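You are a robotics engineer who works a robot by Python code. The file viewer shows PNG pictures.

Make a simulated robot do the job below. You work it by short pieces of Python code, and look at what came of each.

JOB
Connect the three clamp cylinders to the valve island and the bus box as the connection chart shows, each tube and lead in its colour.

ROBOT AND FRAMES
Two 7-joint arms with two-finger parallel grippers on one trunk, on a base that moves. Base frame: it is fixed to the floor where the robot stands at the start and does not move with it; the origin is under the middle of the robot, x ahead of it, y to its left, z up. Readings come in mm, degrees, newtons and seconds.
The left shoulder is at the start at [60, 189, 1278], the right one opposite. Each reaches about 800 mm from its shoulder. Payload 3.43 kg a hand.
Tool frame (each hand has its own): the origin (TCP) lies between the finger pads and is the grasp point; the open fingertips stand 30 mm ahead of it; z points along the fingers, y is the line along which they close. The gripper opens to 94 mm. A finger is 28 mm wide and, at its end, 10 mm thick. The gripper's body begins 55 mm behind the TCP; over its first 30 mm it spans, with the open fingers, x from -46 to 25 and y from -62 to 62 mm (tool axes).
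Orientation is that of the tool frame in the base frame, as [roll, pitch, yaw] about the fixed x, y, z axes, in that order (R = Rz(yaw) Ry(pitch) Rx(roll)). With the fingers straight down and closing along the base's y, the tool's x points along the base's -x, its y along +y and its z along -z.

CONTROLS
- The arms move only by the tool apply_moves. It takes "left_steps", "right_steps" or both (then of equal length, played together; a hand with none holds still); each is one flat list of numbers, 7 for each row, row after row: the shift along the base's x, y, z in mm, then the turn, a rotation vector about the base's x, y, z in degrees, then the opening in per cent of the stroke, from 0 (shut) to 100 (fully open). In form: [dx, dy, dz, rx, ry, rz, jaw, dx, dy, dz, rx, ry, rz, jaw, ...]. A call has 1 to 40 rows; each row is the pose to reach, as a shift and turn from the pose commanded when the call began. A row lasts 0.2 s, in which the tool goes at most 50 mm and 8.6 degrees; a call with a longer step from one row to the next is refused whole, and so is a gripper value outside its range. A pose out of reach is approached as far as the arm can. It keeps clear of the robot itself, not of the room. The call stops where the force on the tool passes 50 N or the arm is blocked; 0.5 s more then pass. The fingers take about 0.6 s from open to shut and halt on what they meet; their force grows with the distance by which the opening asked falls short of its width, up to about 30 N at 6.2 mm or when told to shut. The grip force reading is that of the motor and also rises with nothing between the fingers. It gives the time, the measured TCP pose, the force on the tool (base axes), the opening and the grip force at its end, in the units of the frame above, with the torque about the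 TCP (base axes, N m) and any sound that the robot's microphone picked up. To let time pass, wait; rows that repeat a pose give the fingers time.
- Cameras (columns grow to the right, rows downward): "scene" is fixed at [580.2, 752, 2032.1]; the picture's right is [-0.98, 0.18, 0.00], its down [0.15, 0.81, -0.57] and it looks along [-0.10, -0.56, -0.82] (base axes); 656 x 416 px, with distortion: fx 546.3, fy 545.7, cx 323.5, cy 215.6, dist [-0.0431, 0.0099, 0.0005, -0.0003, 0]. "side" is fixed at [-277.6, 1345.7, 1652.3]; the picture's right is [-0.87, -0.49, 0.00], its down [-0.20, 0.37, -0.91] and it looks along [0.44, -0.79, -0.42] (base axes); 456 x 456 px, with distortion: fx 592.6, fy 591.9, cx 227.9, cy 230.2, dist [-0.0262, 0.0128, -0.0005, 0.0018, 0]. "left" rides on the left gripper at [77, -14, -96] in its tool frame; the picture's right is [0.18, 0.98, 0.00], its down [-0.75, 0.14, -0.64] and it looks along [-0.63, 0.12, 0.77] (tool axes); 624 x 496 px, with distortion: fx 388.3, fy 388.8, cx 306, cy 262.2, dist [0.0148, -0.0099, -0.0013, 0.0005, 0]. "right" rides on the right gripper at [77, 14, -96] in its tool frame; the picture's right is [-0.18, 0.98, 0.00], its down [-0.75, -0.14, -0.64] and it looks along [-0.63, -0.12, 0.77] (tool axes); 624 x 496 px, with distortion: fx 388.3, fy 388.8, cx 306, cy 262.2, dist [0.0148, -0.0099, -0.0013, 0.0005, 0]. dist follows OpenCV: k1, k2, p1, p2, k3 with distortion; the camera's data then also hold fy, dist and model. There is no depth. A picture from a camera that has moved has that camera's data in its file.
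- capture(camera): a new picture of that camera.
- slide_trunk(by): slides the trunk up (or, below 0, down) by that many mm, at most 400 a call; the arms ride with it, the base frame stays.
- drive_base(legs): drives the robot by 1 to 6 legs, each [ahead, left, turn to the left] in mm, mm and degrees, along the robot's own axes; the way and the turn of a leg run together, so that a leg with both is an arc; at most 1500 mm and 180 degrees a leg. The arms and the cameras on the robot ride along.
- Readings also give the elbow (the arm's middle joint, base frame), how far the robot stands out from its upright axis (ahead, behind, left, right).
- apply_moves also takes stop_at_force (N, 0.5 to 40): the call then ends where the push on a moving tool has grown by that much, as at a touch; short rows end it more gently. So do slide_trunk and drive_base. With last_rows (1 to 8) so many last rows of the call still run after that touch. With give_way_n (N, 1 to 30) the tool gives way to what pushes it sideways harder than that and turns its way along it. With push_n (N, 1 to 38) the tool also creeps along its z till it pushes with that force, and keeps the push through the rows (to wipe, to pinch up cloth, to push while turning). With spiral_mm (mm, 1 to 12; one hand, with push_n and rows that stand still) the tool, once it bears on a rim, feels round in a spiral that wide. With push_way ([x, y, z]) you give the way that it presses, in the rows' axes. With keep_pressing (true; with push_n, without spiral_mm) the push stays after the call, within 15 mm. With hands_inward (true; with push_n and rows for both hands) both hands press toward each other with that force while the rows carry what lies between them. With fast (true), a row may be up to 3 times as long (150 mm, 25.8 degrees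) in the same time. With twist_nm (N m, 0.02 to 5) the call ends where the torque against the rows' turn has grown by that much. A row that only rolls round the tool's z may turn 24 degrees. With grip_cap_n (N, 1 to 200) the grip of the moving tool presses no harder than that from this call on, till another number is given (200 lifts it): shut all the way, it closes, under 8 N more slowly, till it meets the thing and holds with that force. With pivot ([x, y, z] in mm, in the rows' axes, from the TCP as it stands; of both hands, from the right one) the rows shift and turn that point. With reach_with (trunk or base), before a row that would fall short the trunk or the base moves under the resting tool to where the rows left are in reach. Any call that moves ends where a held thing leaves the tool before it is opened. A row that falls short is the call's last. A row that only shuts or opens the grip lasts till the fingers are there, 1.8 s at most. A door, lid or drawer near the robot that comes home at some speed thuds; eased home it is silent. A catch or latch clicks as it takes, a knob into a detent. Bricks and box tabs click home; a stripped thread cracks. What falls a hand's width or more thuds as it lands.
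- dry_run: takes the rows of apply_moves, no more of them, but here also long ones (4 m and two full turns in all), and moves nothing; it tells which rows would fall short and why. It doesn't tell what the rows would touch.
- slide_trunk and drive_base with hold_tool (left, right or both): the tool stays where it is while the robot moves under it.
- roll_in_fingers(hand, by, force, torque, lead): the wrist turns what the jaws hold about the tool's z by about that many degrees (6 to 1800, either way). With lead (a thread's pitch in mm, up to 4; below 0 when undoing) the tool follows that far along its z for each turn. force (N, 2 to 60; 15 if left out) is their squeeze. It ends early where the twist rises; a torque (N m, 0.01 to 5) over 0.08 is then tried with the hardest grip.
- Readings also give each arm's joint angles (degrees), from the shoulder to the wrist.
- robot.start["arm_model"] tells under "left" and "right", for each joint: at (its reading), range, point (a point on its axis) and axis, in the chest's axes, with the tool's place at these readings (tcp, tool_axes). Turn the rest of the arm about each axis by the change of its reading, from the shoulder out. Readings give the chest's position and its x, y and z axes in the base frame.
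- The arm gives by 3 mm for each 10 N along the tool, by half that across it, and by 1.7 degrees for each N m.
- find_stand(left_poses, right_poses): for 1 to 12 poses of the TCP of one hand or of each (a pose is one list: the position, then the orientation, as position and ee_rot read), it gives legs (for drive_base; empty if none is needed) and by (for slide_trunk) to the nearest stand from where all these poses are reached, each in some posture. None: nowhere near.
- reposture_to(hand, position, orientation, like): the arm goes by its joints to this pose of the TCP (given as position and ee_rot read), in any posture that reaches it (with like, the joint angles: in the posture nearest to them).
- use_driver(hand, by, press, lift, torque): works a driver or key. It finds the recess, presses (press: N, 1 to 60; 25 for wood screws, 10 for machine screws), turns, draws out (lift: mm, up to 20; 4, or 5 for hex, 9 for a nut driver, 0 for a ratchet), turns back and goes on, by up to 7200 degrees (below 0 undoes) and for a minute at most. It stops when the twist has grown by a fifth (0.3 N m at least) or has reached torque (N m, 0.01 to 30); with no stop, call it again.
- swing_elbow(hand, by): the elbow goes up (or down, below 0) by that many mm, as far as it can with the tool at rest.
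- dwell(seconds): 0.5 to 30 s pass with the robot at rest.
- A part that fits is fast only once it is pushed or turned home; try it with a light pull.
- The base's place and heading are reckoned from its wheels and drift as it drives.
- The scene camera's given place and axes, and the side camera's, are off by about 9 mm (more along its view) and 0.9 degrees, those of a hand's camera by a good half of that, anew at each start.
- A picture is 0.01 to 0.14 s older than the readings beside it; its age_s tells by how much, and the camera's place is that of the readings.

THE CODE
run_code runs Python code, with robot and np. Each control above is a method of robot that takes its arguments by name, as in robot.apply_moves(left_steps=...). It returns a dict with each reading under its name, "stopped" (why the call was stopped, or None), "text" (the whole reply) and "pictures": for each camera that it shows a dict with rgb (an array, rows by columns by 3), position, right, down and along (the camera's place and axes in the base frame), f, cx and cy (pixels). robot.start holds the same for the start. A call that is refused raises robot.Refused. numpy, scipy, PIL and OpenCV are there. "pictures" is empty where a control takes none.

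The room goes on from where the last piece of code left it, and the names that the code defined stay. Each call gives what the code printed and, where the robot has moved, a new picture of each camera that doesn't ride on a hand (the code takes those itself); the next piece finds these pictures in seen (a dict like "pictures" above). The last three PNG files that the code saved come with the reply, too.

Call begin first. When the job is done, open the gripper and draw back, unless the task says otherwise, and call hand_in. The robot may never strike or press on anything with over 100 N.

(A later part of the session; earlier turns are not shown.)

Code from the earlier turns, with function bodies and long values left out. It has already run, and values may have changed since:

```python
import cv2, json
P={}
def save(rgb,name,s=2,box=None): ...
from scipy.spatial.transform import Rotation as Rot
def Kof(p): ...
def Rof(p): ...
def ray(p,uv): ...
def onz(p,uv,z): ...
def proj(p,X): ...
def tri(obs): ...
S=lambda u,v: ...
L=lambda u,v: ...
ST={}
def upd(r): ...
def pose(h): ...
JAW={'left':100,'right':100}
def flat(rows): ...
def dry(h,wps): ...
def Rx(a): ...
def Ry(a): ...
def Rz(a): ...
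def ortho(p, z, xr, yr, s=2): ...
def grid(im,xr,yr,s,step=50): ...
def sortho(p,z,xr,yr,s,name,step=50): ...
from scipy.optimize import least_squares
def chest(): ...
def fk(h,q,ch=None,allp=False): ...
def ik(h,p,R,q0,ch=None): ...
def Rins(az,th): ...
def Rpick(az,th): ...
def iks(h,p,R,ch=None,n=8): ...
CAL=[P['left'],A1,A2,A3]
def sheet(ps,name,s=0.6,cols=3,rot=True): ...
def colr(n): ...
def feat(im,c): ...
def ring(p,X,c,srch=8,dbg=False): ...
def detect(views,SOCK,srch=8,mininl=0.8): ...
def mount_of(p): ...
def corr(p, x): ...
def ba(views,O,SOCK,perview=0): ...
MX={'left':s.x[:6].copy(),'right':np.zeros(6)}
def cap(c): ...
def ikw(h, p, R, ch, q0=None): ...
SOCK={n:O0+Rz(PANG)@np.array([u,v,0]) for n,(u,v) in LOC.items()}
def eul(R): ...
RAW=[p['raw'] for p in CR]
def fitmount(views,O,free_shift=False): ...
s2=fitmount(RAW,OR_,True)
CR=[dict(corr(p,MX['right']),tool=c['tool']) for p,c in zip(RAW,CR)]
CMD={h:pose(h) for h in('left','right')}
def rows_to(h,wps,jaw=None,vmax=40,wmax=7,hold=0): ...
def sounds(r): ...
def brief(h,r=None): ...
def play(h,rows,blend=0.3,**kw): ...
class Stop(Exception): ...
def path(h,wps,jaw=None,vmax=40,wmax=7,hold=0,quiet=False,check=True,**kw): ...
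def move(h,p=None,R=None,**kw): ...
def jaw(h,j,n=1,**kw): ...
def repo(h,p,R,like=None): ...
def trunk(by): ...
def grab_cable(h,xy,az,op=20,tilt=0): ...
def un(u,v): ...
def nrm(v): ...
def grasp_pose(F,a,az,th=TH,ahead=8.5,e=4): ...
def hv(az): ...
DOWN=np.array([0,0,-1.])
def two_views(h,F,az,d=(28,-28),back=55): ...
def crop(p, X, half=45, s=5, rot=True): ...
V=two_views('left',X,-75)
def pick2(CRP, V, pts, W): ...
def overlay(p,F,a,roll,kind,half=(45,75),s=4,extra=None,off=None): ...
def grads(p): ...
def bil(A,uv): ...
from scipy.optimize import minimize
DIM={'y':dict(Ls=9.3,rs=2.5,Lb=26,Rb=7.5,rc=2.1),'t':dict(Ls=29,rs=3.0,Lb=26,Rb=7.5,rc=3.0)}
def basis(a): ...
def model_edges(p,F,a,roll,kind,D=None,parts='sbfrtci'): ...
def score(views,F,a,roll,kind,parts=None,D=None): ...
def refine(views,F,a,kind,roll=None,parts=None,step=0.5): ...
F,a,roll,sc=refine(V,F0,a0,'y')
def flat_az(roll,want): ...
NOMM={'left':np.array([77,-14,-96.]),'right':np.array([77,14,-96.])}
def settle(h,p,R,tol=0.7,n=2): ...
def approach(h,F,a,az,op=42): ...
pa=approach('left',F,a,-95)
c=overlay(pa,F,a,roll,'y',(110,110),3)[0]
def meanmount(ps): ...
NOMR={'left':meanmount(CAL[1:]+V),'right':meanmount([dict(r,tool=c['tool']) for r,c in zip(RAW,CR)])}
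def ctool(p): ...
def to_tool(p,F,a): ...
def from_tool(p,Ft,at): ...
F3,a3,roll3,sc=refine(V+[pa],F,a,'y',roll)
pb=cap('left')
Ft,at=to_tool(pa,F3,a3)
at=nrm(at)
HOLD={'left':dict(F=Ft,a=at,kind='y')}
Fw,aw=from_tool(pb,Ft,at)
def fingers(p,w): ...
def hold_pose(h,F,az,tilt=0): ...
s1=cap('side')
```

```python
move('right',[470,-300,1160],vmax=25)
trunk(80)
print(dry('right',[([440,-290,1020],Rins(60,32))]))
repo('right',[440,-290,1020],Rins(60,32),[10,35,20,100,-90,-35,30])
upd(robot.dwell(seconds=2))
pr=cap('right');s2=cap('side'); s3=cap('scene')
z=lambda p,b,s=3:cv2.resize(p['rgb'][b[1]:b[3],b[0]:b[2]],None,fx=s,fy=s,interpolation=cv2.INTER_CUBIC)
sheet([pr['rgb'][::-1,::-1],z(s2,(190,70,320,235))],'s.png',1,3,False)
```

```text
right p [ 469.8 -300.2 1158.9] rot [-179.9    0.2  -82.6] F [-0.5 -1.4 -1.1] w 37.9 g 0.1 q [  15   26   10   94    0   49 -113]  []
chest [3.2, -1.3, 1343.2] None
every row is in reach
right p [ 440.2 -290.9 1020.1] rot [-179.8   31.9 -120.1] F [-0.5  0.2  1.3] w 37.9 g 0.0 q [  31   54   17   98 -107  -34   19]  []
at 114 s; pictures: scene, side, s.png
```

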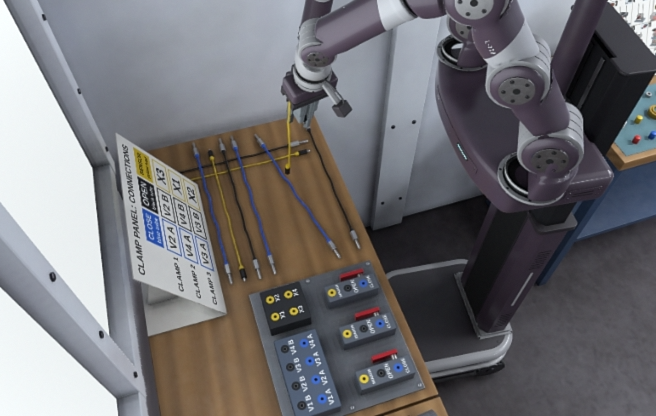

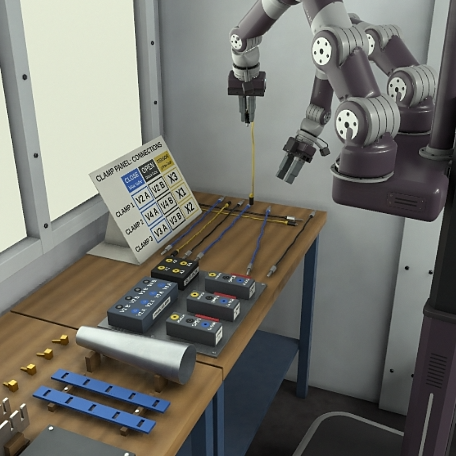

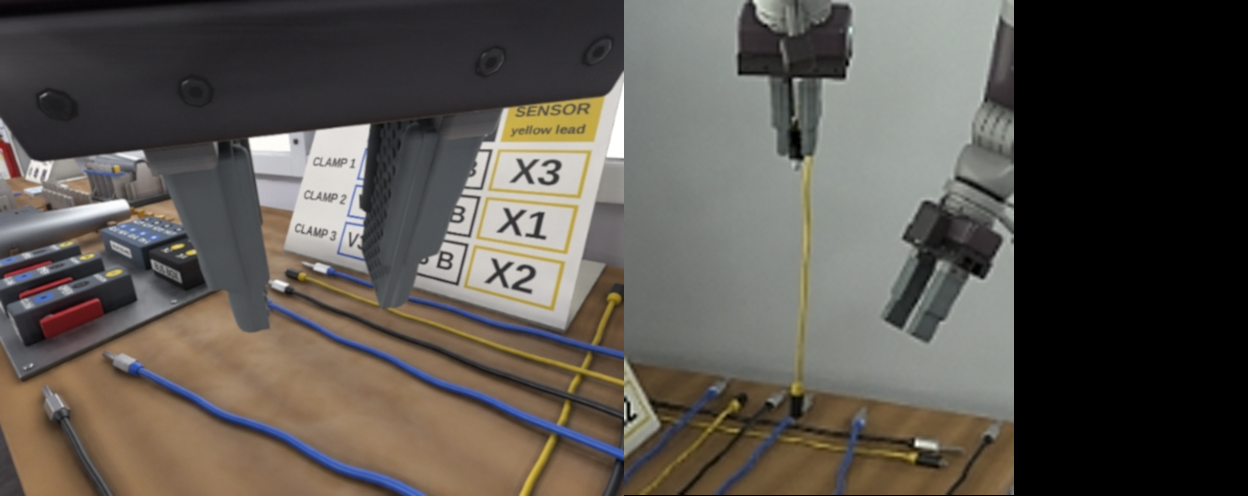

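```python
def fixfit(p,obs):
    f=lambda x:np.r_[np.concatenate([(proj(corr(p,x),X)[0]-np.array(uv))/0.7 for X,uv in obs]),x[:3]/0.9,x[3:]/9]
    s=least_squares(f,np.zeros(6),loss='soft_l1'); print(s.x,np.abs(s.fun[:-6]).max()*.7); return s.x
obs=[(SOCK[n],S(*uv)) for n,uv in [('X4',(595,612)),('X2',(540,629)),('X1',(555,680)),('X3',(611,663)),('V4A',(642,760)),('V1A',(696,927)),('V1B',(635,946)),('C3S',(725,608)),('C3A',(820,580)),('C1A',(925,832)),('C1S',(821,867))]]
obs=[(X,(u-1/3,v-1/3)) for X,(u,v) in obs]
obs+=[(np.array([450,-365,826.]),(297.5,143.7))][:0]
MX['scene']=fixfit(P['scene'],obs)
pl,Rl=pose('left'); Fl=pl+Rl@HOLD['left']['F']; print(Fl,proj(s2,Fl))
MX['side']=fixfit(P['side'],[(Fl,(190+(795-624)/3-.3,70+158/3-.3)),(SOCK['C1A'],(206,324.5)),(SOCK['C1S'],(175,317)),(SOCK['C3S'],(212.5,275))])
fx=lambda p,c:corr(p,MX[c])
X,e=tri([(fx(s2,'side'),(247.3,208.5)),(fx(s3,'scene'),(287,173))]); print(X,e)
V=two_views('right',X,70,d=(-22,22))
CRP=[crop(p,X+[0,0,15],(70,80),4) for p in V]
sheet([c[0] for c in CRP],'s.png',1,2,False)
```

```text
[ 0.3  0.3  0.3  2.  -1.1 -5.6] 0.40918207511117544
[ 460.7  -51.2 1231.4] [[240.  125.5]]
[-0.2 -0.6  0.1 -2.8  3.1 -3.3] 0.29497788179708095
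[ 502.6 -152.8  934.6] [7.8, 7.8]
right p [ 456.9 -204.   968.9] rot [ 179.6   31.9 -131.9] F [-0.4  0.  -0.9] w 94.0 g 0.0 q [ 16  53  35  89 -70 -31   6]  []
right p [ 504.4 -220.9  971.3] rot [179.8  32.3 -88.1] F [ 0.3  0.2 -1.4] w 94.0 g 0.0 q [  17   75    7   71 -137  -48   35]  []
at 121 s; pictures: scene, side, s.png
```

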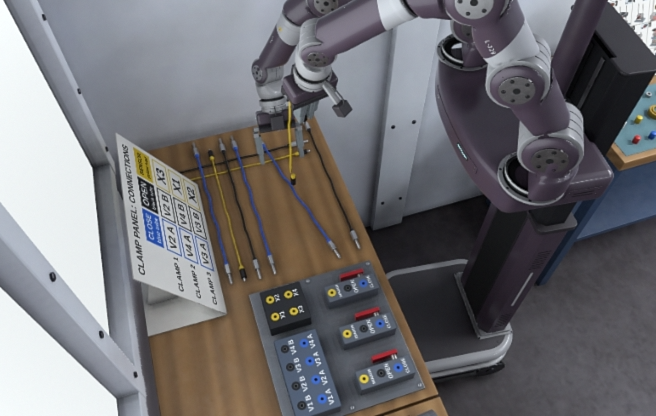

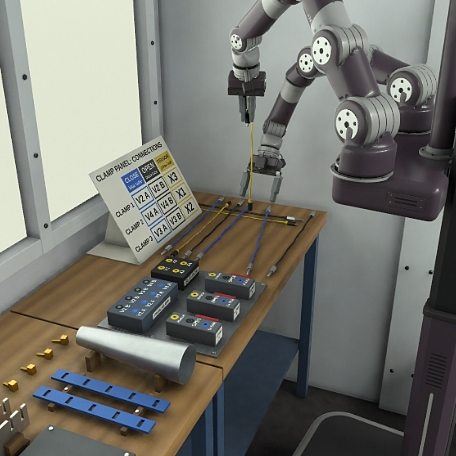

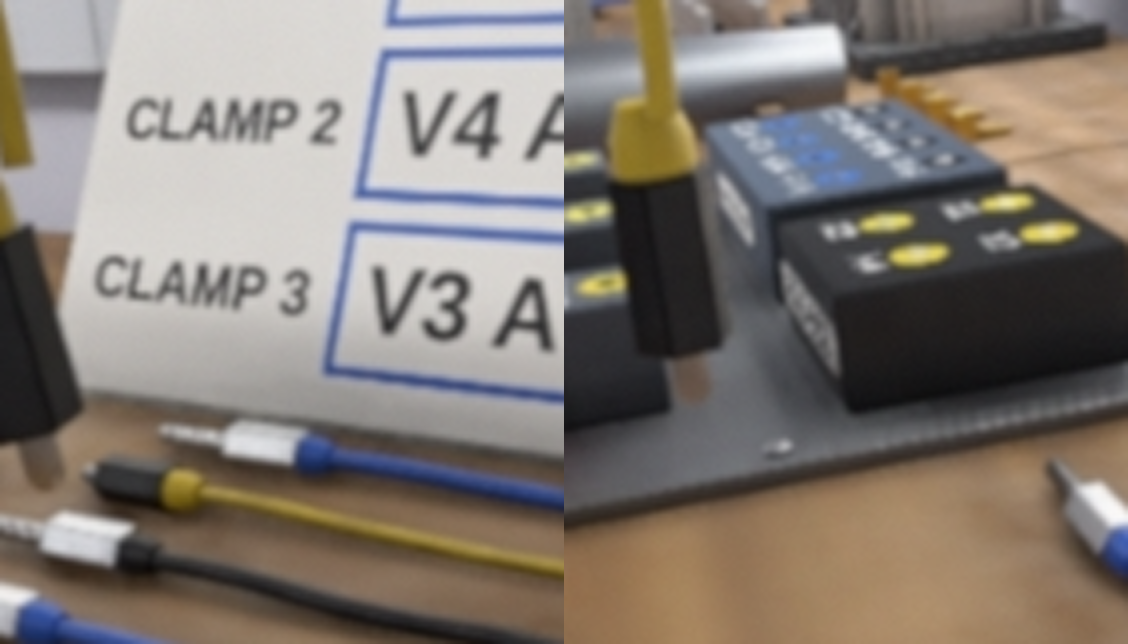

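```python
seq=[]
for k in range(12):
    upd(robot.dwell(seconds=0.5 if k%4 else 4)); p=cap('right'); seq.append(p); print(round(ST['time'],1),end=' ')
sheet([crop(p,X+[0,0,15],(110,70),1.4)[0] for p in seq],'s.png',1,4,False)
```

```text
126.6 127.3 128.0 128.5 132.5 133.0 133.5 134.0 138.0 138.5 139.1 139.6
at 140 s; pictures: scene, side, s.png
```

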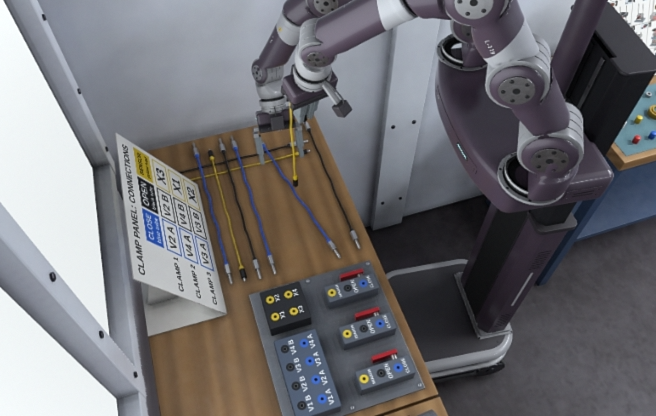

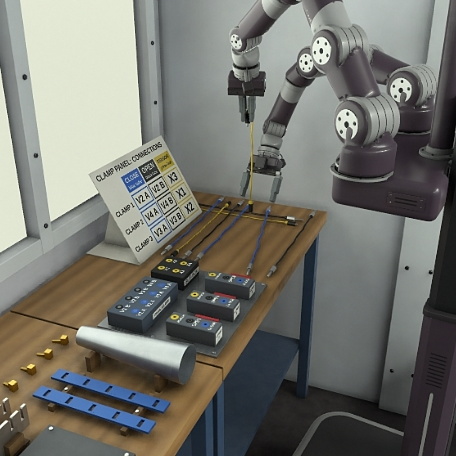

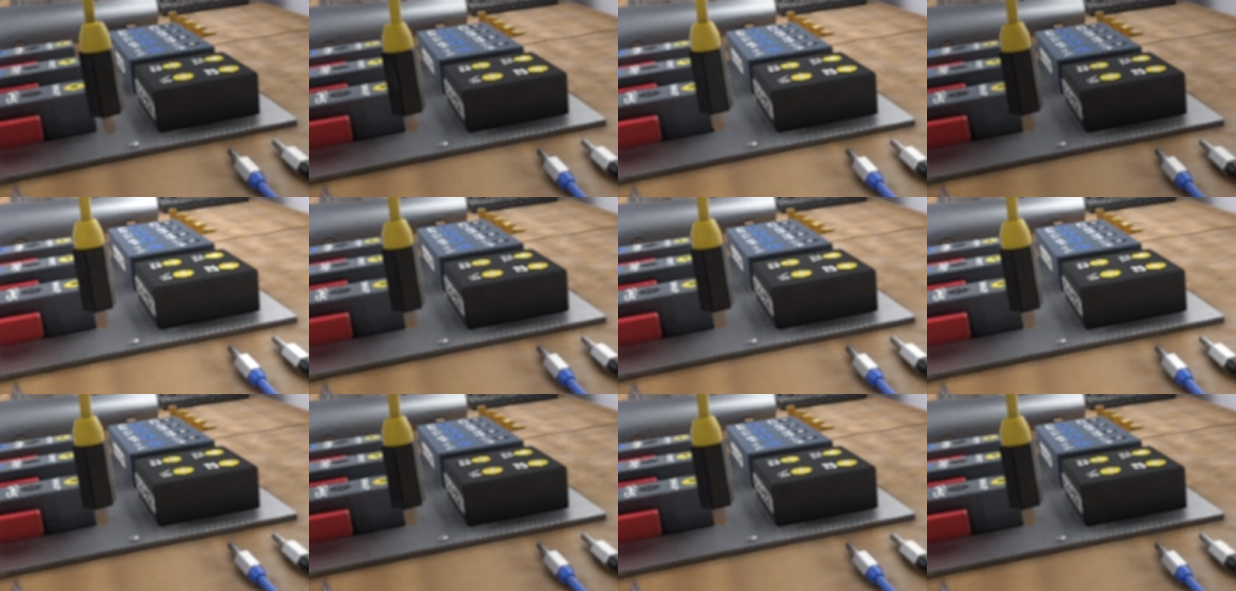

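```python
def wait(s): upd(robot.dwell(seconds=float(s)))
def still(h,X,first=3,maxn=8,thr=7):
    wait(first); p=cap(h)
    for k in range(maxn):
        wait(0.8); q=cap(h)
        a_,b_=[cv2.GaussianBlur(crop(x,X,(45,55),1)[0].astype(np.float32),(0,0),1.2) for x in(p,q)]
        d=np.abs(a_-b_).max(2); d=np.percentile(d,99.5); p=q
        if d<thr: break
        wait(1.5); p=cap(h)
    print('still after',k,round(float(d),1),end='; ')
    return p
def two_views(h,F,az,d=(28,-28),back=55):
    out=[]
    for k in d:
        p,R=grasp_pose(F,DOWN,az+k); move(h,p-hv(az+k)*back,R,jaw=100,vmax=20,wmax=5,quiet=True); out.append(still(h,F+[0,0,15]))
    return out
c,back,fwd=crop(seq[-1],X+[0,0,15],(110,70),1.4)
o,d=ray(seq[-1],back(1025-927,507-394)); X=o+d*np.linalg.norm(X-o); print(X)
V=two_views('right',X,70,d=(22,-25))
def coarse(p,X,kind,rng=(28,22),a=DOWN,top=1):
    """slide the projected outline over the picture; returns pixel of F"""
    gx,gy=grads(p); best=[]
    o=np.array(p['position']); w=nrm(X-o); n=nrm(np.cross(a,w))
    du,dv=np.meshgrid(np.arange(-rng[0]*2,rng[0]*2+1,1.),np.arange(-rng[1]*2,rng[1]*2+1,1.)); sh=np.stack([du.ravel(),dv.ravel()],1)
    for sc in(0.92,1,1.08):
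      for tl in(-12,-8,-4,0,4,8,12):
        a2=nrm(a+n*np.tan(np.radians(tl))); X2=o+(X-o)*sc
        P_,N_,G=model_edges(p,X2,a2,np.degrees(np.arctan2(w[1],w[0]))+15,kind,None,'sbfrtc')
        uv=proj(p,P_); nn=proj(p,P_+N_*0.5)-uv; nn/=np.linalg.norm(nn,axis=1,keepdims=True)
        acc=np.zeros(du.shape,np.float32); H_,W_=du.shape
        GX=p.setdefault('GXp',cv2.copyMakeBorder(gx,300,300,300,300,cv2.BORDER_CONSTANT));GY=p.setdefault('GYp',cv2.copyMakeBorder(gy,300,300,300,300,cv2.BORDER_CONSTANT))
        for (u,v),m in zip(np.round(uv).astype(int),nn):
            sl=np.s_[v+300-rng[1]*2:v+300-rng[1]*2+H_,u+300-rng[0]*2:u+300-rng[0]*2+W_]
            g=np.linalg.norm(GX[sl]*m[0]+GY[sl]*m[1],axis=2); acc+=g/(g+0.6)
        i=acc.argmax(); best.append((acc.ravel()[i]/len(uv),proj(p,X2)[0]+sh[i],proj(p,X2-a2*30)[0]+sh[i],sc,tl))
    return max(best,key=lambda b:b[0])
def locate(V,X,kind,a=DOWN,rng=(28,22)):
    cs=[coarse(p,X,kind,rng,a) for p in V]
    F0,e=tri([(p,c[1]) for p,c in zip(V,cs)]); B0,e2=tri([(p,c[2]) for p,c in zip(V,cs)])
    F,a,roll,sc=refine(V,F0,nrm(F0-B0),kind)
    print('coarse',[round(float(c[0]),2) for c in cs],e,'F',F,'a',a*100,'roll',round(roll,1),'score',round(sc,2))
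    return F,a,roll
F,a,roll=locate(V,X,'y')
sheet([overlay(p,F,a,roll,'y',(40,60),4)[0] for p in V],'s.png',1,2,False)
```

```text
[ 482.5 -148.8  945.8]
still after 0 4.0; still after 5 6.3; coarse [0.56, 0.69] [12.2, 12.2] F [ 492.5 -107.9  934.8] a [  9.4   9.3 -99.1] roll 19.2 score 0.42
at 162 s; pictures: scene, side, s.png
```

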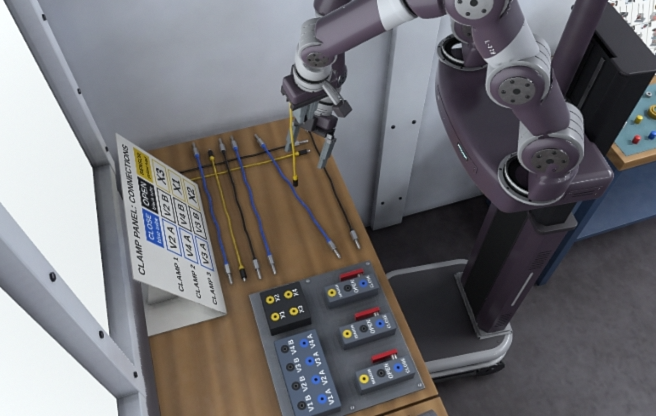

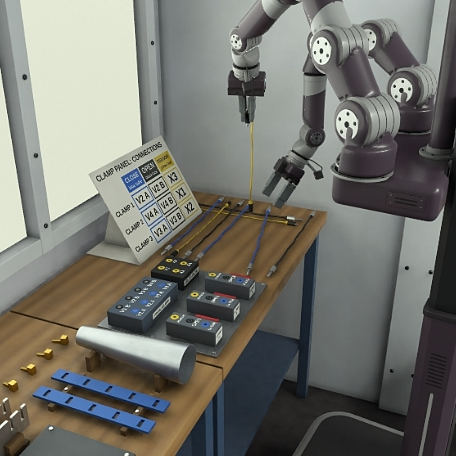

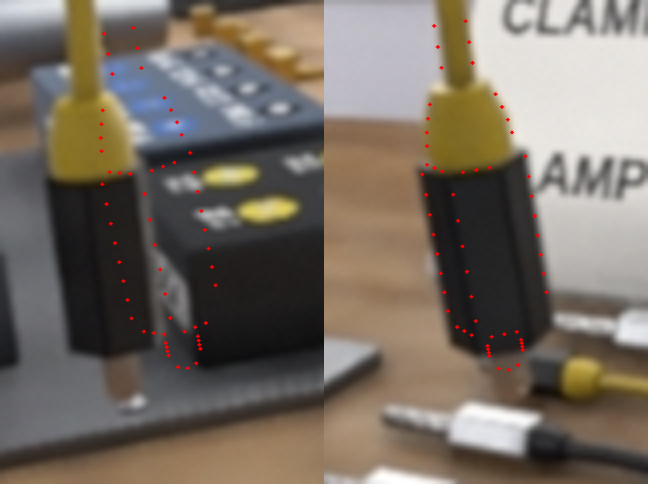

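```python
def fit_clicks(V,CRP,boot,tip,kind,show=True):
    W=CRP[0][0].shape[1]
    Tb,e1=pick2(CRP,V,boot,W); Tt,e2=pick2(CRP,V,tip,W); a0=nrm(Tt-Tb); Ln=36+DIM[kind]['Ls']
    F0=(Tb+Tt)/2+a0*(36-Ln/2)
    F,a,roll,sc=refine(V,F0,a0,kind)
    print('res',e1,e2,'len',round(np.linalg.norm(Tt-Tb),1),'F0',F0,a0*100,'F',F,'a',a*100,'roll',round(roll,1),'score',round(sc,2))
    return F,a,roll
CRP=[overlay(p,F,a,roll,'y',(40,60),4) for p in V]
F,a,roll=fit_clicks(V,CRP,[(86,97),(461,83)],[(126,407),(512,397)],'y')
sheet([overlay(p,F,a,roll,'y',(40,60),4)[0] for p in V],'s.png',1,2,False)
print(flat_az(roll,85))
```

```text
res [0.5, 0.5] [1.1, 1.1] len 46.2 F0 [ 482.8 -118.4  936.1] [   1.2    1.1 -100. ] F [ 482.8 -118.6  936.4] a [  -0.2   -1.1 -100. ] roll 18.0 score 0.6
77.98414220643306
at 162 s; pictures: s.png
```

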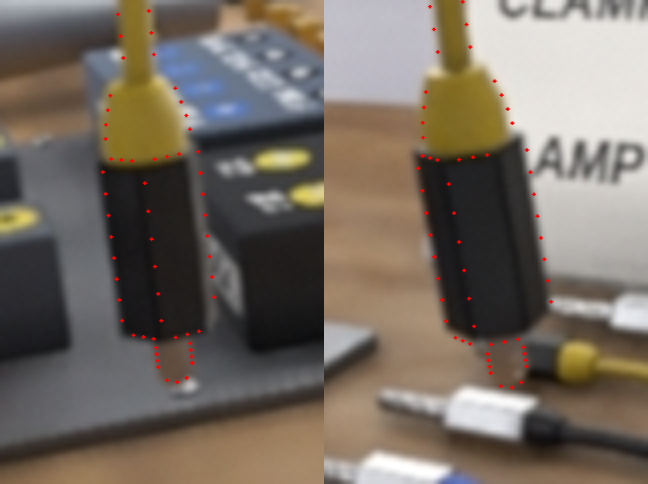

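```python
def refine1(p,F,a,roll,kind,parts='sbfrtci',tilt=True,step=0.7):
    """single view: shift across the line of sight and tilt in the picture; depth is kept"""
    o=np.array(p['position']); w=F-o; w=nrm(w-a*(w@a)); n=np.cross(a,w)
    def un_(x):
        a2=nrm(a+n*x[2]/20*tilt); return F-a*10+n*x[0]+a*x[1]+a2*10,a2
    f=lambda x:-score([p],*un_(x),roll,kind,[parts])
    g=sorted([(f([i,j,0]),i,j) for i in np.arange(-3,3.1,.5) for j in np.arange(-3,3.1,.75)])[0]
    x0=np.array([g[1],g[2],0.])
    s=minimize(f,x0,method='Nelder-Mead',options=dict(initial_simplex=x0+np.r_[np.zeros((1,3)),np.eye(3)*0.4],xatol=0.03,fatol=1e-4))
    return (*un_(s.x),-s.fun)
def approach(h,F,a,az,roll,kind,op=42):
    p,R=grasp_pose(F,a,az)
    move(h,p-hv(az)*50,R,jaw=op,vmax=20,wmax=5,quiet=True); wait(2)
    move(h,p,R,vmax=6,hold=1,quiet=True); settle(h,p,R); brief(h)
    pa=still(h,F-a*15)
    F1,a1,sc=refine1(pa,F,a,roll,kind); Ft,at=to_tool(pa,F1,a1)
    print('in tool',Ft,at*100,'score',round(sc,2),'clear',round(float((Ft-[14,0,30])@at),1))
    return pa,F1,a1
pa,F1,a1=approach('right',F,a,78,roll,'y')
sheet([overlay(pa,F1,a1,roll,'y',(80,70),4,fingers(pa,40))[0]],'s.png',1,2,False)
```

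```text
right p [ 480.3 -131.6  974.2] rot [-180.    31.3 -101.9] F [-0.3 -0.3  0.2] w 39.8 g 0.1 q [   7   63   18   86 -105  -32   24]  
still after 2 2.5; in tool [ 7.7  0.8 39. ] [53.1 -0.  84.8] score 0.58 clear 4.3
at 177 s; pictures: scene, side, s.png
```

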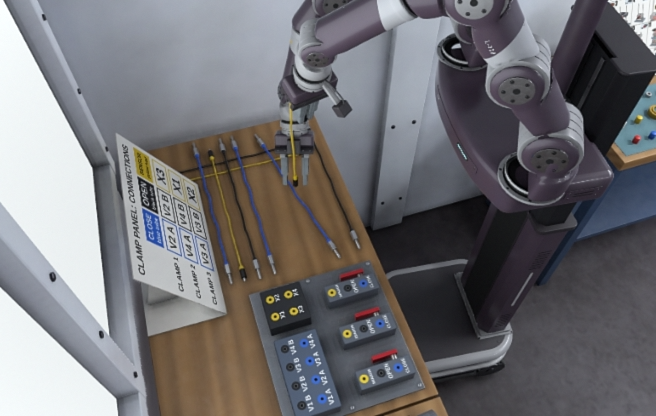

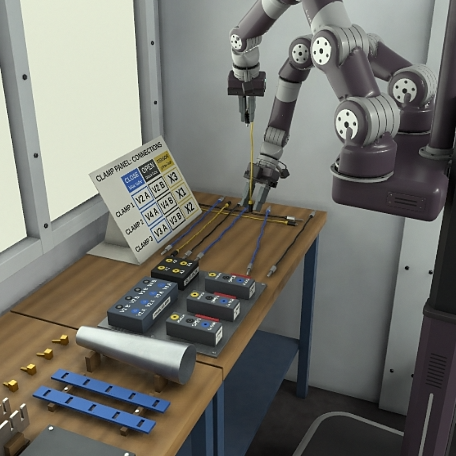

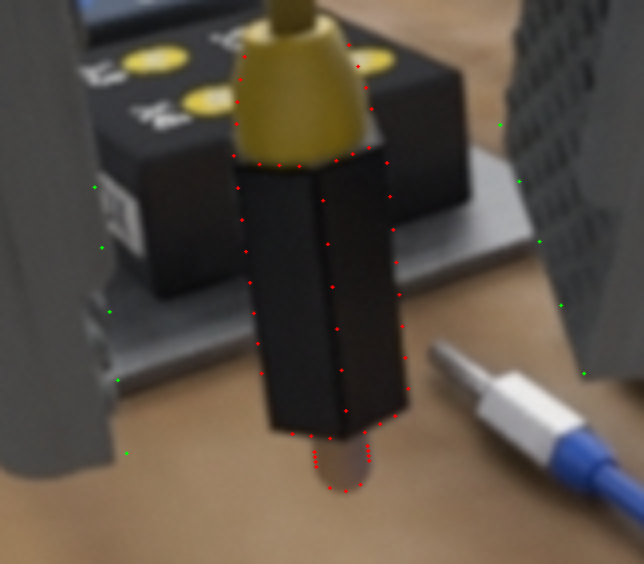

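```python
def close_on(h,pa,F1,a1,kind):
    Ft,at=to_tool(pa,F1,a1); Ft[1]=0; at[1]=0
    jaw(h,0); HOLD[h]=dict(F=Ft,a=nrm(at),kind=kind)
def interp(pa,pb,t):
    return pa[0]+(pb[0]-pa[0])*t, Rot.from_rotvec(Rot.from_matrix(pb[1]@pa[1].T).as_rotvec()*t).as_matrix()@pa[1]
def both(wl,wr,vmax=20,wmax=5,check=True,quiet=False,**kw):
    cur={h:CMD[h] for h in CMD}; tg={'left':[],'right':[]}
    for a_,b_ in zip(wl,wr):
        nx={'left':a_ or cur['left'],'right':b_ or cur['right']}
        n=max(1,max(int(np.ceil(max(np.linalg.norm(nx[h][0]-cur[h][0])/vmax,np.degrees(Rot.from_matrix(nx[h][1]@cur[h][1].T).magnitude())/wmax))) for h in nx))
        for h in nx: tg[h]+=[interp(cur[h],nx[h],i/n) for i in range(1,n+1)]
        cur=nx
    while tg['left']:
        st={}
        for h in tg:
            p0,R0=CMD[h]; st[h+'_steps']=flat([list(p-p0)+list(np.degrees(Rot.from_matrix(R@R0.T).as_rotvec()))+[JAW[h]] for p,R in tg[h][:40]])
        if check:
            t=robot.dry_run(**st)['text']
            if 'short' in t: raise Stop('dry: '+t[:500])
        r=upd(robot.apply_moves(**st,**kw))
        for h in tg:
            pt,Rt=tg[h][:40][-1]; pm,Rm=pose(h)
            CMD[h]=(pm,Rm) if r['stopped'] or np.linalg.norm(pm-pt)>8 else (pt+0.3*(pm-pt),Rt); tg[h]=tg[h][40:]
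        if r['stopped']: break
    if not quiet or r['stopped']: brief('left',r);brief('right')
    if r['stopped']: raise Stop(r['stopped'])
    return r
close_on('right',pa,F1,a1,'y')
both([hold_pose('left',[470,-20,1100],-55,5),hold_pose('left',[480,-20,1000],-45)],[hold_pose('right',[480,-130,980],60),hold_pose('right',[480,-130,1000],45)])
def cross_views():
    wait(1); CV={h:cap(h) for h in('left','right')}; ims=[]
    for h,o in(('left','right'),('right','left')):
        H=HOLD[h]; Fw,aw=from_tool(CV[h],H['F'],H['a']); rl=plug_roll(CV[h],aw)
        for c in(h,o): ims.append(overlay(CV[c],Fw,aw,rl,H['kind'],(40,60) if H['kind']=='y' else (40,75),4 if H['kind']=='y' else 3.5,off=-3 if H['kind']=='y' else 8)[0])
    return CV,ims
def plug_roll(p,aw):
    tp,R=ctool(p); u,v=basis(aw); d=np.cross(R[:,1],aw); return np.degrees(np.arctan2(d@v,d@u))%60
CV,ims=cross_views()
sheet(ims,'s.png',1,4,False)
```

```text
right p [ 479.8 -131.4  974.2] rot [ 179.9   31.3 -101.9] F [-0.3 -0.1 -1.1] w 11.8 g 30.0 q [   7   63   18   86 -105  -32   24]  []
left p [ 473.4  -11.8 1037.6] rot [-179.6   31.8  135.1] F [ 0.7 -0.5  0.7] w 12.2 g 29.8 q [-20  35  46  84 -43 -19  20]  []
right p [ 469.  -140.9 1039. ] rot [ 179.8   31.9 -135. ] F [-0.3  0.1 -0.2] w 11.8 g 29.4 q [  5  40  34  99 -61 -28  12]
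at 183 s; pictures: scene, side, s.png
```

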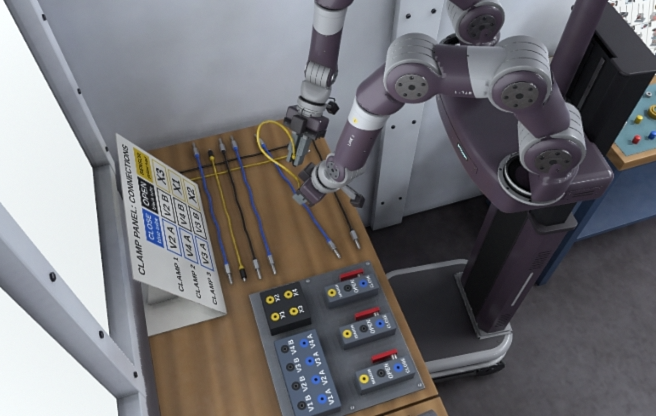

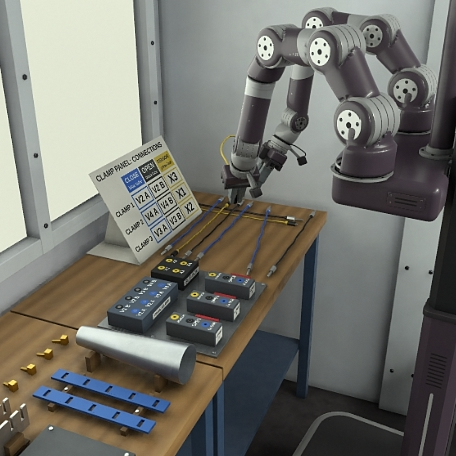

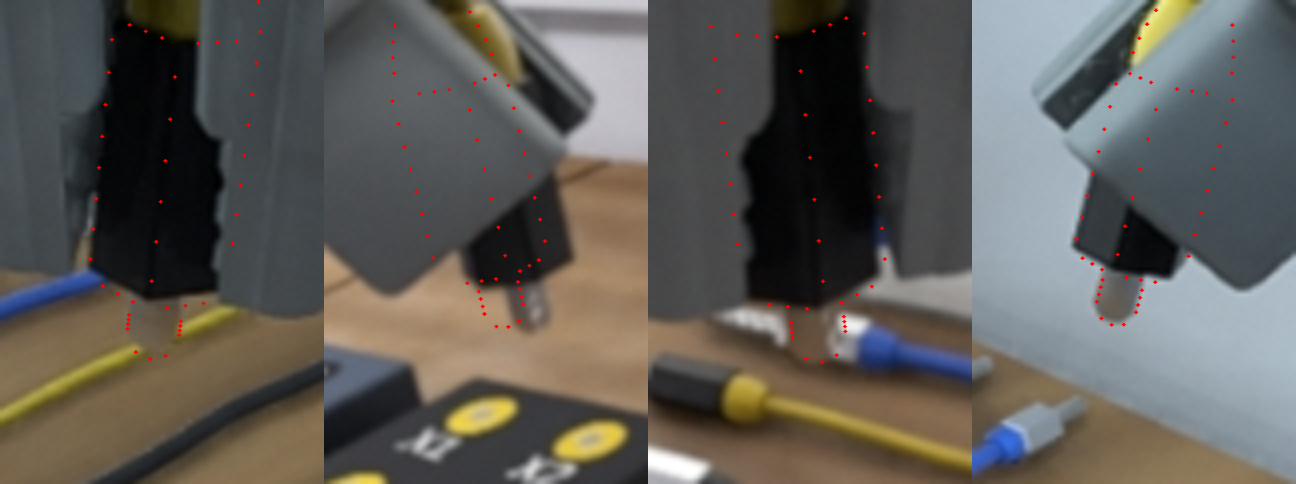

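```python
def finger_outline(p,side,w=12.2):
    tp,R=ctool(p); y=side*(w/2+0.5); pts=[[x,y,30] for x in np.linspace(-14,14,8)]+[[x,y,z] for x in(-14,14) for z in(26,22,18,14)]
    y=side*(w/2+10); pts+=[[x,y,30] for x in(-14,14)]
    return np.array([tp+R@np.array(q) for q in pts])
ims=[]
for h,o in(('left','right'),('right','left')):
    H=HOLD[h]; Fw,aw=from_tool(CV[h],H['F'],H['a']); rl=plug_roll(CV[h],aw); tp,R=ctool(CV[h])
    side=np.sign((CV[o]['position']-tp)@R[:,1])
    ims.append(overlay(CV[o],Fw,aw,rl,'y',(55,55),6,finger_outline(CV[h],side),off=-10)[0])
sheet(ims,'s.png',1,2,False)
for h in CV:
    O=detect([CV[h]],SOCK,8)
    for v,n,d in O: print(h,n,d['X']-SOCK[n],proj(CV[h],SOCK[n])[0]-d['uv'])
```

```text
right C3S [ 0.4 -0.3  0. ] [ 0.7 -0.2]
at 183 s; pictures: s.png
```

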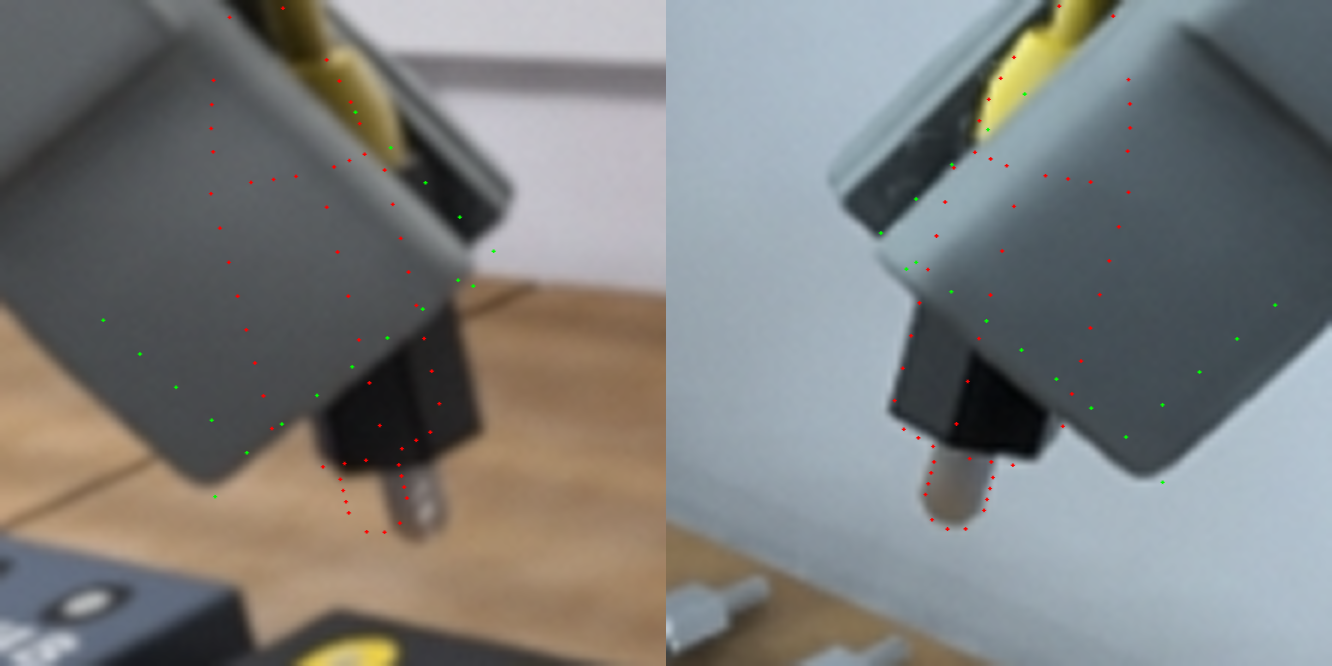

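```python
def inhand(CV,h,fit_th=None,rng=8):
    o='left' if h=='right' else 'right'; H=HOLD[h]; kind=H['kind']; p,q=CV[h],CV[o]
    fit_th=(kind=='t') if fit_th is None else fit_th
    Fw,aw=from_tool(p,H['F'],H['a']); rl=plug_roll(p,aw); tp,R=ctool(p); y=R[:,1]; m=np.cross(y,aw)
    los=nrm(Fw-p['position']); los=los-y*(los@y); los/=abs(los@m)
    def un_(x):
        a2=nrm(aw+m*x[3]/20*fit_th+y*x[5]/20*fit_th); return Fw+los*x[0]+aw*x[1]+y*x[2],a2
    def f(x):
        F,a=un_(x); return -(score([p],F,a,rl,kind,['sft'])+score([q],F+aw*x[4],a,rl,kind,['sftl']))/2+0.01*x[4]**2+0.01*x[2]**2+0.02*x[5]**2+0.003*x[3]**2
    g=sorted([(f([i,j,0,k,0,0]),i,j,k) for i in np.arange(-rng,rng+.1,.75) for j in(-1.5,-.75,0,.75,1.5) for k in((-2,-1,0,1,2) if fit_th else (0,))])[0]
    x0=np.array([g[1],g[2],0,g[3],0,0.])
    s=minimize(f,x0,method='Nelder-Mead',options=dict(initial_simplex=x0+np.r_[np.zeros((1,6)),np.eye(6)*0.4],xatol=0.03,fatol=1e-4,maxfev=900))
    F,a=un_(s.x); Ft,at=to_tool(p,F,a)
    print(h,'x',s.x,'score',round(-s.fun,2),'F',Ft,'th',round(float(np.degrees(np.arctan2(at[0],at[2]))),1),'ay',round(float(at[1]),3),'clear',round(float((Ft-[14,0,30])@at),1))
    HOLD[h]=dict(H,F=Ft,a=at)
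    hs=(32,40) if kind=='y' else (32,62); off=2 if kind=='y' else 12
    return [overlay(p,F,a,rl,kind,hs,4,off=off)[0],overlay(q,F+aw*s.x[4],a,rl,kind,hs,4,off=off)[0]]
ims=inhand(CV,'left')+inhand(CV,'right')
sheet(ims,'s.png',1,4,False)
```

```text
left x [ 3.2 -0.8  0.3 -0.   0.1 -0. ] score 0.6 F [ 6.7  0.3 38.7] th 31.9 ay -0.0 clear 3.5
right x [ 0.5 -0.5  0.5  0.2 -0.4  0. ] score 0.68 F [ 7.2  0.5 39.1] th 32.0 ay 0.0 clear 4.1
at 183 s; pictures: s.png
```

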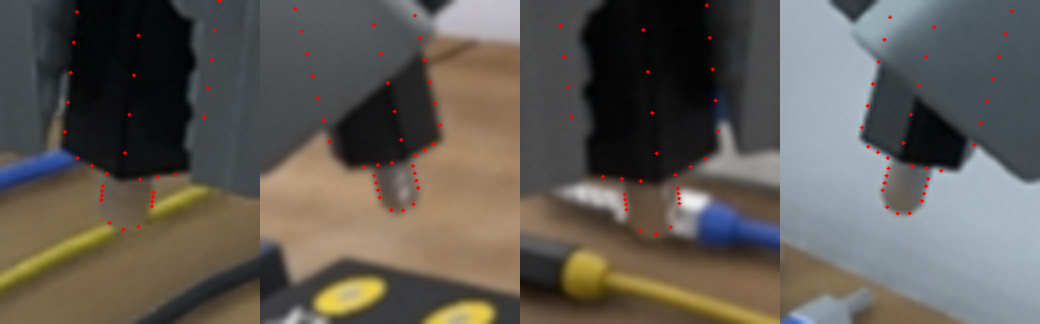

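```python
trunk(-60)
ZS=868.75
def above(n,hgt,h): return SOCK[n]+[0,0,hgt+DIM[HOLD[h]['kind']]['Ls']]
both([hold_pose('left',[450,200,990],-35),hold_pose('left',above('C1S',70,'left'),-25)],[hold_pose('right',[500,30,990],55),hold_pose('right',above('X3',70,'right'),65)],vmax=25)
def see_socket(p,n,srch=6,verbose=True):
    O=detect([p],{k:X for k,X in SOCK.items() if k not in USED and np.linalg.norm(X-p['position'])<330},srch,0.7)
    if not O: print('no rings'); return None
    def f(x): return np.r_[np.concatenate([(proj(p,SOCK[k]+x)[0]-d['uv'])/(0.3 if k==n else 0.9) for v,k,d in O]),x/np.array([5,5,1.0])]
    s=least_squares(f,np.zeros(3),loss='soft_l1')
    if verbose: print(' rings',[(k,np.round(d['X']-SOCK[k],1)[:2].tolist()) for v,k,d in O],'shift',s.x)
    return SOCK[n]+s.x if any(k==n for v,k,d in O) or len(O)>1 else None
USED=set()
def tipw(p):
    H=HOLD[p['hand']]; Fw,aw=from_tool(p,H['F'],H['a']); return Fw+aw*DIM[H['kind']]['Ls'],aw
def nudge(h,d,**kw):
    p,R=CMD[h]; n=max(1,int(np.ceil(np.linalg.norm(d)/kw.pop('vmax',8))))
    r=play(h,[list(np.array(d,float)*i/n)+[0,0,0,JAW[h]] for i in range(1,n+1)],blend=0,**kw); return r
def show_sock(p,Xs,half=(70,70),s=4):
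    H=HOLD[p['hand']]; Fw,aw=from_tool(p,H['F'],H['a']); an=np.linspace(0,2*np.pi,16,endpoint=False)
    ex=np.r_[Xs+10*np.stack([np.cos(an),np.sin(an),0*an],1),[Xs]]
    return overlay(p,Fw,aw,plug_roll(p,aw),H['kind'],half,s,ex,off=(np.array(Xs)-Fw)@aw*0.6)[0]
move('left',*hold_pose('left',above('C1S',16,'left'),-25),vmax=10,hold=1)
p=cap('left'); Xs=see_socket(p,'C1S'); T,aw=tipw(p); print('tip-socket',T-Xs,aw*100)
sheet([p['rgb'][::-1,::-1],show_sock(p,Xs,(62,62))],'s.png',1,2,False)
```

```text
chest [2.4, -0.8, 1287.5] None
left p [403.7 392.8 983.7] rot [-179.8   31.8  155.5] F [-1.  -0.4  0. ] w 12.2 g 30.6 q [ 45  41  32  97 -87 -30  20]  []
right p [538.2 184.7 983.8] rot [ 180.    32.3 -115.3] F [-0.4  0.   0.3] w 11.8 g 30.0 q [ -32   76   -7   73 -120  -19   93]  
left p [405.4 395.2 929.6] rot [-179.8   31.8  155.5] F [ 0.6  0.3 -0.3] w 12.2 g 29.4 q [ 46  50  35  88 -81 -30  13]  []
 rings [('V1A', [-0.9, -1.3]), ('V1B', [-1.0, -1.3]), ('C1B', [-1.2, -1.3]), ('C1S', [-1.2, -1.4]), ('C2B', [-1.2, -1.0]), ('C2S', [-1.3, -1.0])] shift [-1.  -1.4 -0.2]
tip-socket [ 0.7  1.6 15.4] [  -0.2   -0.3 -100. ]
at 191 s; pictures: scene, side, s.png
```

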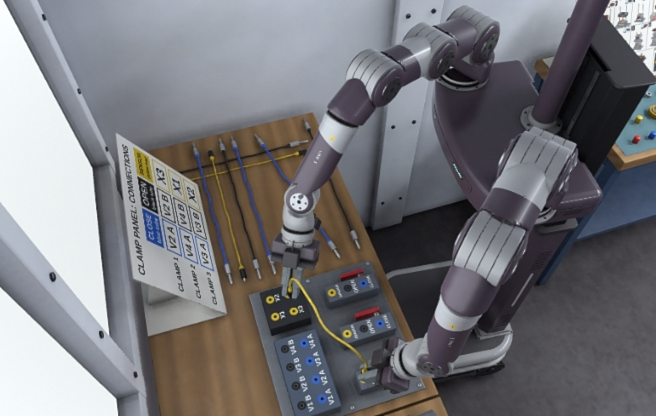

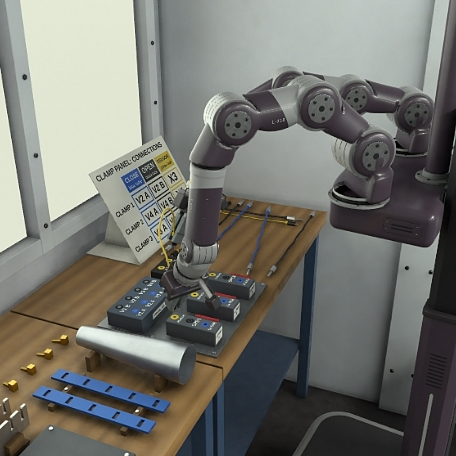

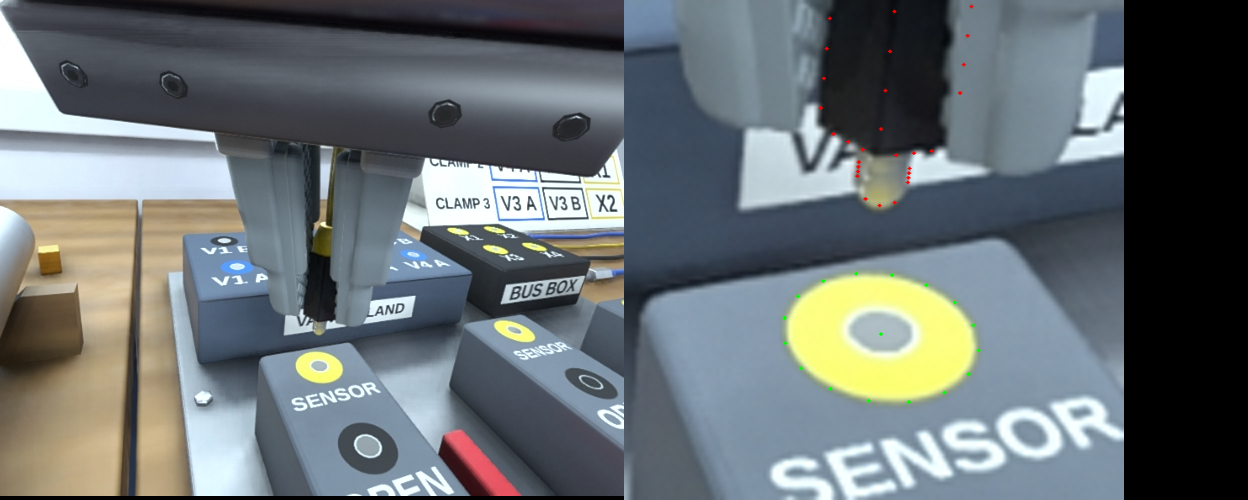

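```python
def align(h,n,hgt,Xs=None,tol=0.45,maxn=4,use_rings=True):
    for k in range(maxn):
        p=cap(h)
        if use_rings:
            X2=see_socket(p,n,verbose=(k==0)); Xs=X2 if X2 is not None else Xs
        T,aw=tipw(p); d=Xs+[0,0,hgt]-T; print(' off',-d,end='')
        if np.linalg.norm(d[:2])<tol and abs(d[2])<1.5: break
        nudge(h,d*(1 if k==0 else 0.9),vmax=5)
    print(); return p,Xs
p,Xs=align('left','C1S',12)
p,Xs=align('left','C1S',2,Xs,use_rings=False)
im1=show_sock(p,Xs,(62,62))
r=nudge('left',[0,0,-13],vmax=1,stop_at_force=5); brief('left',r)
p=cap('left'); T,aw=tipw(p); print('tip-socket',T-Xs)
sheet([im1,show_sock(p,Xs,(62,62))],'s.png',1,2,False)
```

```text
rings [('V1A', [-0.8, -1.4]), ('V1B', [-1.0, -1.3]), ('C1B', [-1.2, -1.3]), ('C1S', [-1.2, -1.4]), ('C2B', [-1.2, -1.0]), ('C2S', [-1.3, -1.0])] shift [-1.  -1.4 -0.2]
 off [0.7 1.6 3.3] off [-0.4 -0.7  0.1] off [-0.1 -0.5  0.4] off [ 0.2 -0.  -0. ]
 off [ 0.2 -0.  10. ] off [ 0.5 -1.2 -0.1] off [-0.4  1.   0.3] off [-0.2  0.8 -0.2]
left p [403.9 393.7 913.1] rot [-179.7   31.6  155.4] F [-1.3  0.  -1.6] w 12.2 g 29.7 q [ 45  52  36  86 -80 -30  12] STOP stopped in row 5 (left hand): the force on the tool changed by as much as was asked; the commanded pose now lies on the row's line, as far along as th []
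tip-socket [-1.4  0.7  0.2]
at 196 s; pictures: scene, side, s.png
```

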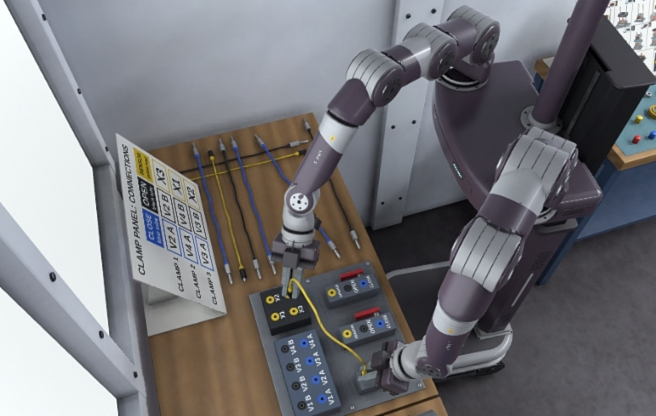

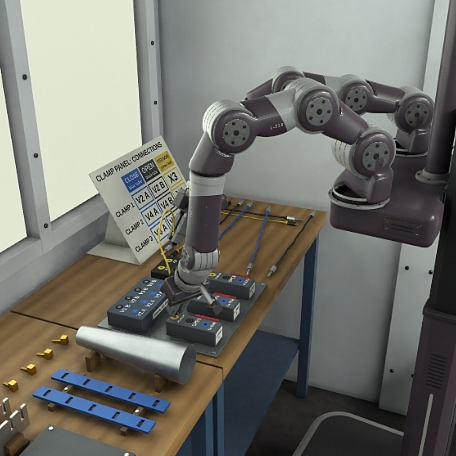

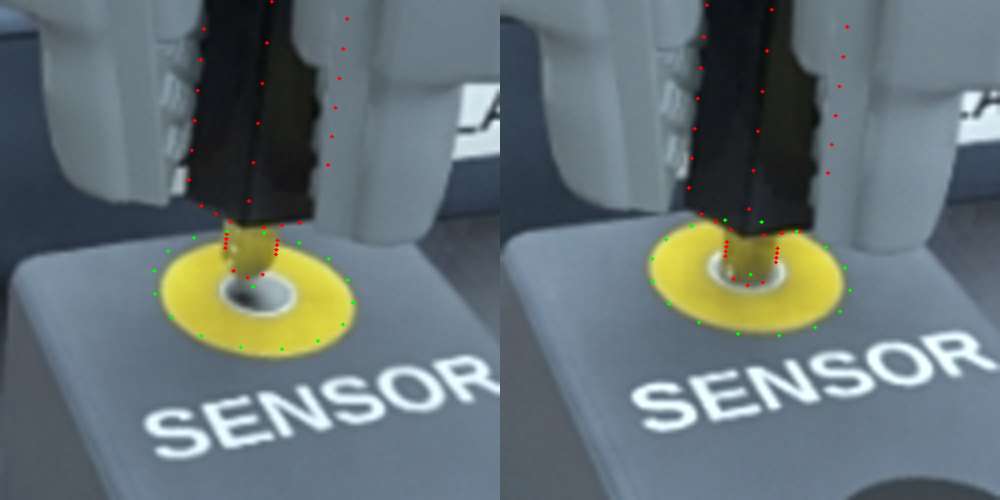

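```python
Xs=see_socket(p,'C1S'); print(T-Xs)
d=ring(p,Xs,'y',3); print(d, T-d['X'])
r=play('left',[[0,0,0,0,0,0,0]]*2,push_n=12,push_way=[0,0,-1],spiral_mm=3)
print(r['text'])
p=cap('left'); X2=see_socket(p,'C1S'); T,aw=tipw(p); print('tip-socket',T-X2)
sheet([show_sock(p,X2,(62,62))],'s.png',1,2,False)
```

```text
rings [('V1B', [3.6, 1.0]), ('C1B', [1.3, 0.3]), ('C1S', [1.7, 0.4]), ('C2B', [1.5, -1.0]), ('C2S', [1.9, -0.9])] shift [0.3 0.9 1. ]
[-0.8  0.  -0.5]
{'X': array([417.9, 388.3, 869.8]), 'uv': array([304.9, 164.4]), 'r': np.float64(9.597231755675677), 'inl': np.float64(0.8833333333333333), 'sc': 127.89554595947266} [-0.8  0.  -0.5]
time: 200.7
left_position: [403.4, 394.3, 905.7]
left_ee_rot: [-179.8, 33.8, 154.2]
left_contact_force: [-2.9, 0.4, -1.9]
left_mean force: [-1.49, -0.41, 7.28]
left_moment: [-0.01, 0.13, 0.01]
left_gripper_width: 12.2
left_grip_force: 29.6
left_joint angles: [46.7, 54.6, 36.0, 84.0, -80.7, -32.6, 9.6]
left_elbow: [256.9, 398.7, 1345.8]
right_position: [537.4, 184.8, 984.3]
right_ee_rot: [-179.9, 32.2, -115.2]
right_contact_force: [0.5, 0.4, 0.4]
right_mean force: [-0.07, -0.09, -0.29]
right_moment: [-0.03, -0.02, -0.03]
right_gripper_width: 11.8
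right_grip_force: 30.1
right_joint angles: [-32.5, 76.2, -7.3, 73.1, -119.9, -19.2, 93.1]
right_elbow: [323.8, -16.5, 1349.6]
left joints allow a turn about the tool's z of: [220.0, -170.0]
the left tool went since the first touch: [-1.3, 0.9, -7.3]
trunk travel left (down, up): [-860.0, 130.0]
robot x, y, heading: [1.8, 2.0, 0.0]
stands out: [577.0, 230.0, 500.0, 277.0]
chest position: [2.0, 3.1, 1288.2]
chest axes: [[1.0, 0.0001, -0.0016], [-0.0001, 1.0, -0.002], [0.0016, 0.002, 1.0]]
heard: snap
stopped in row 2 (left hand): it sank and bears again, or is held from two sides; the commanded pose is now the measured one
 rings [('V1B', [6.9, -1.5]), ('C1B', [2.6, -2.4]), ('C2B', [3.1, -4.7]), ('C2S', [4.0, -4.7])] shift [ 1.  -1.4  1.4]
tip-socket [-0.7  0.  -8.5]
at 201 s; pictures: scene, side, s.png
```

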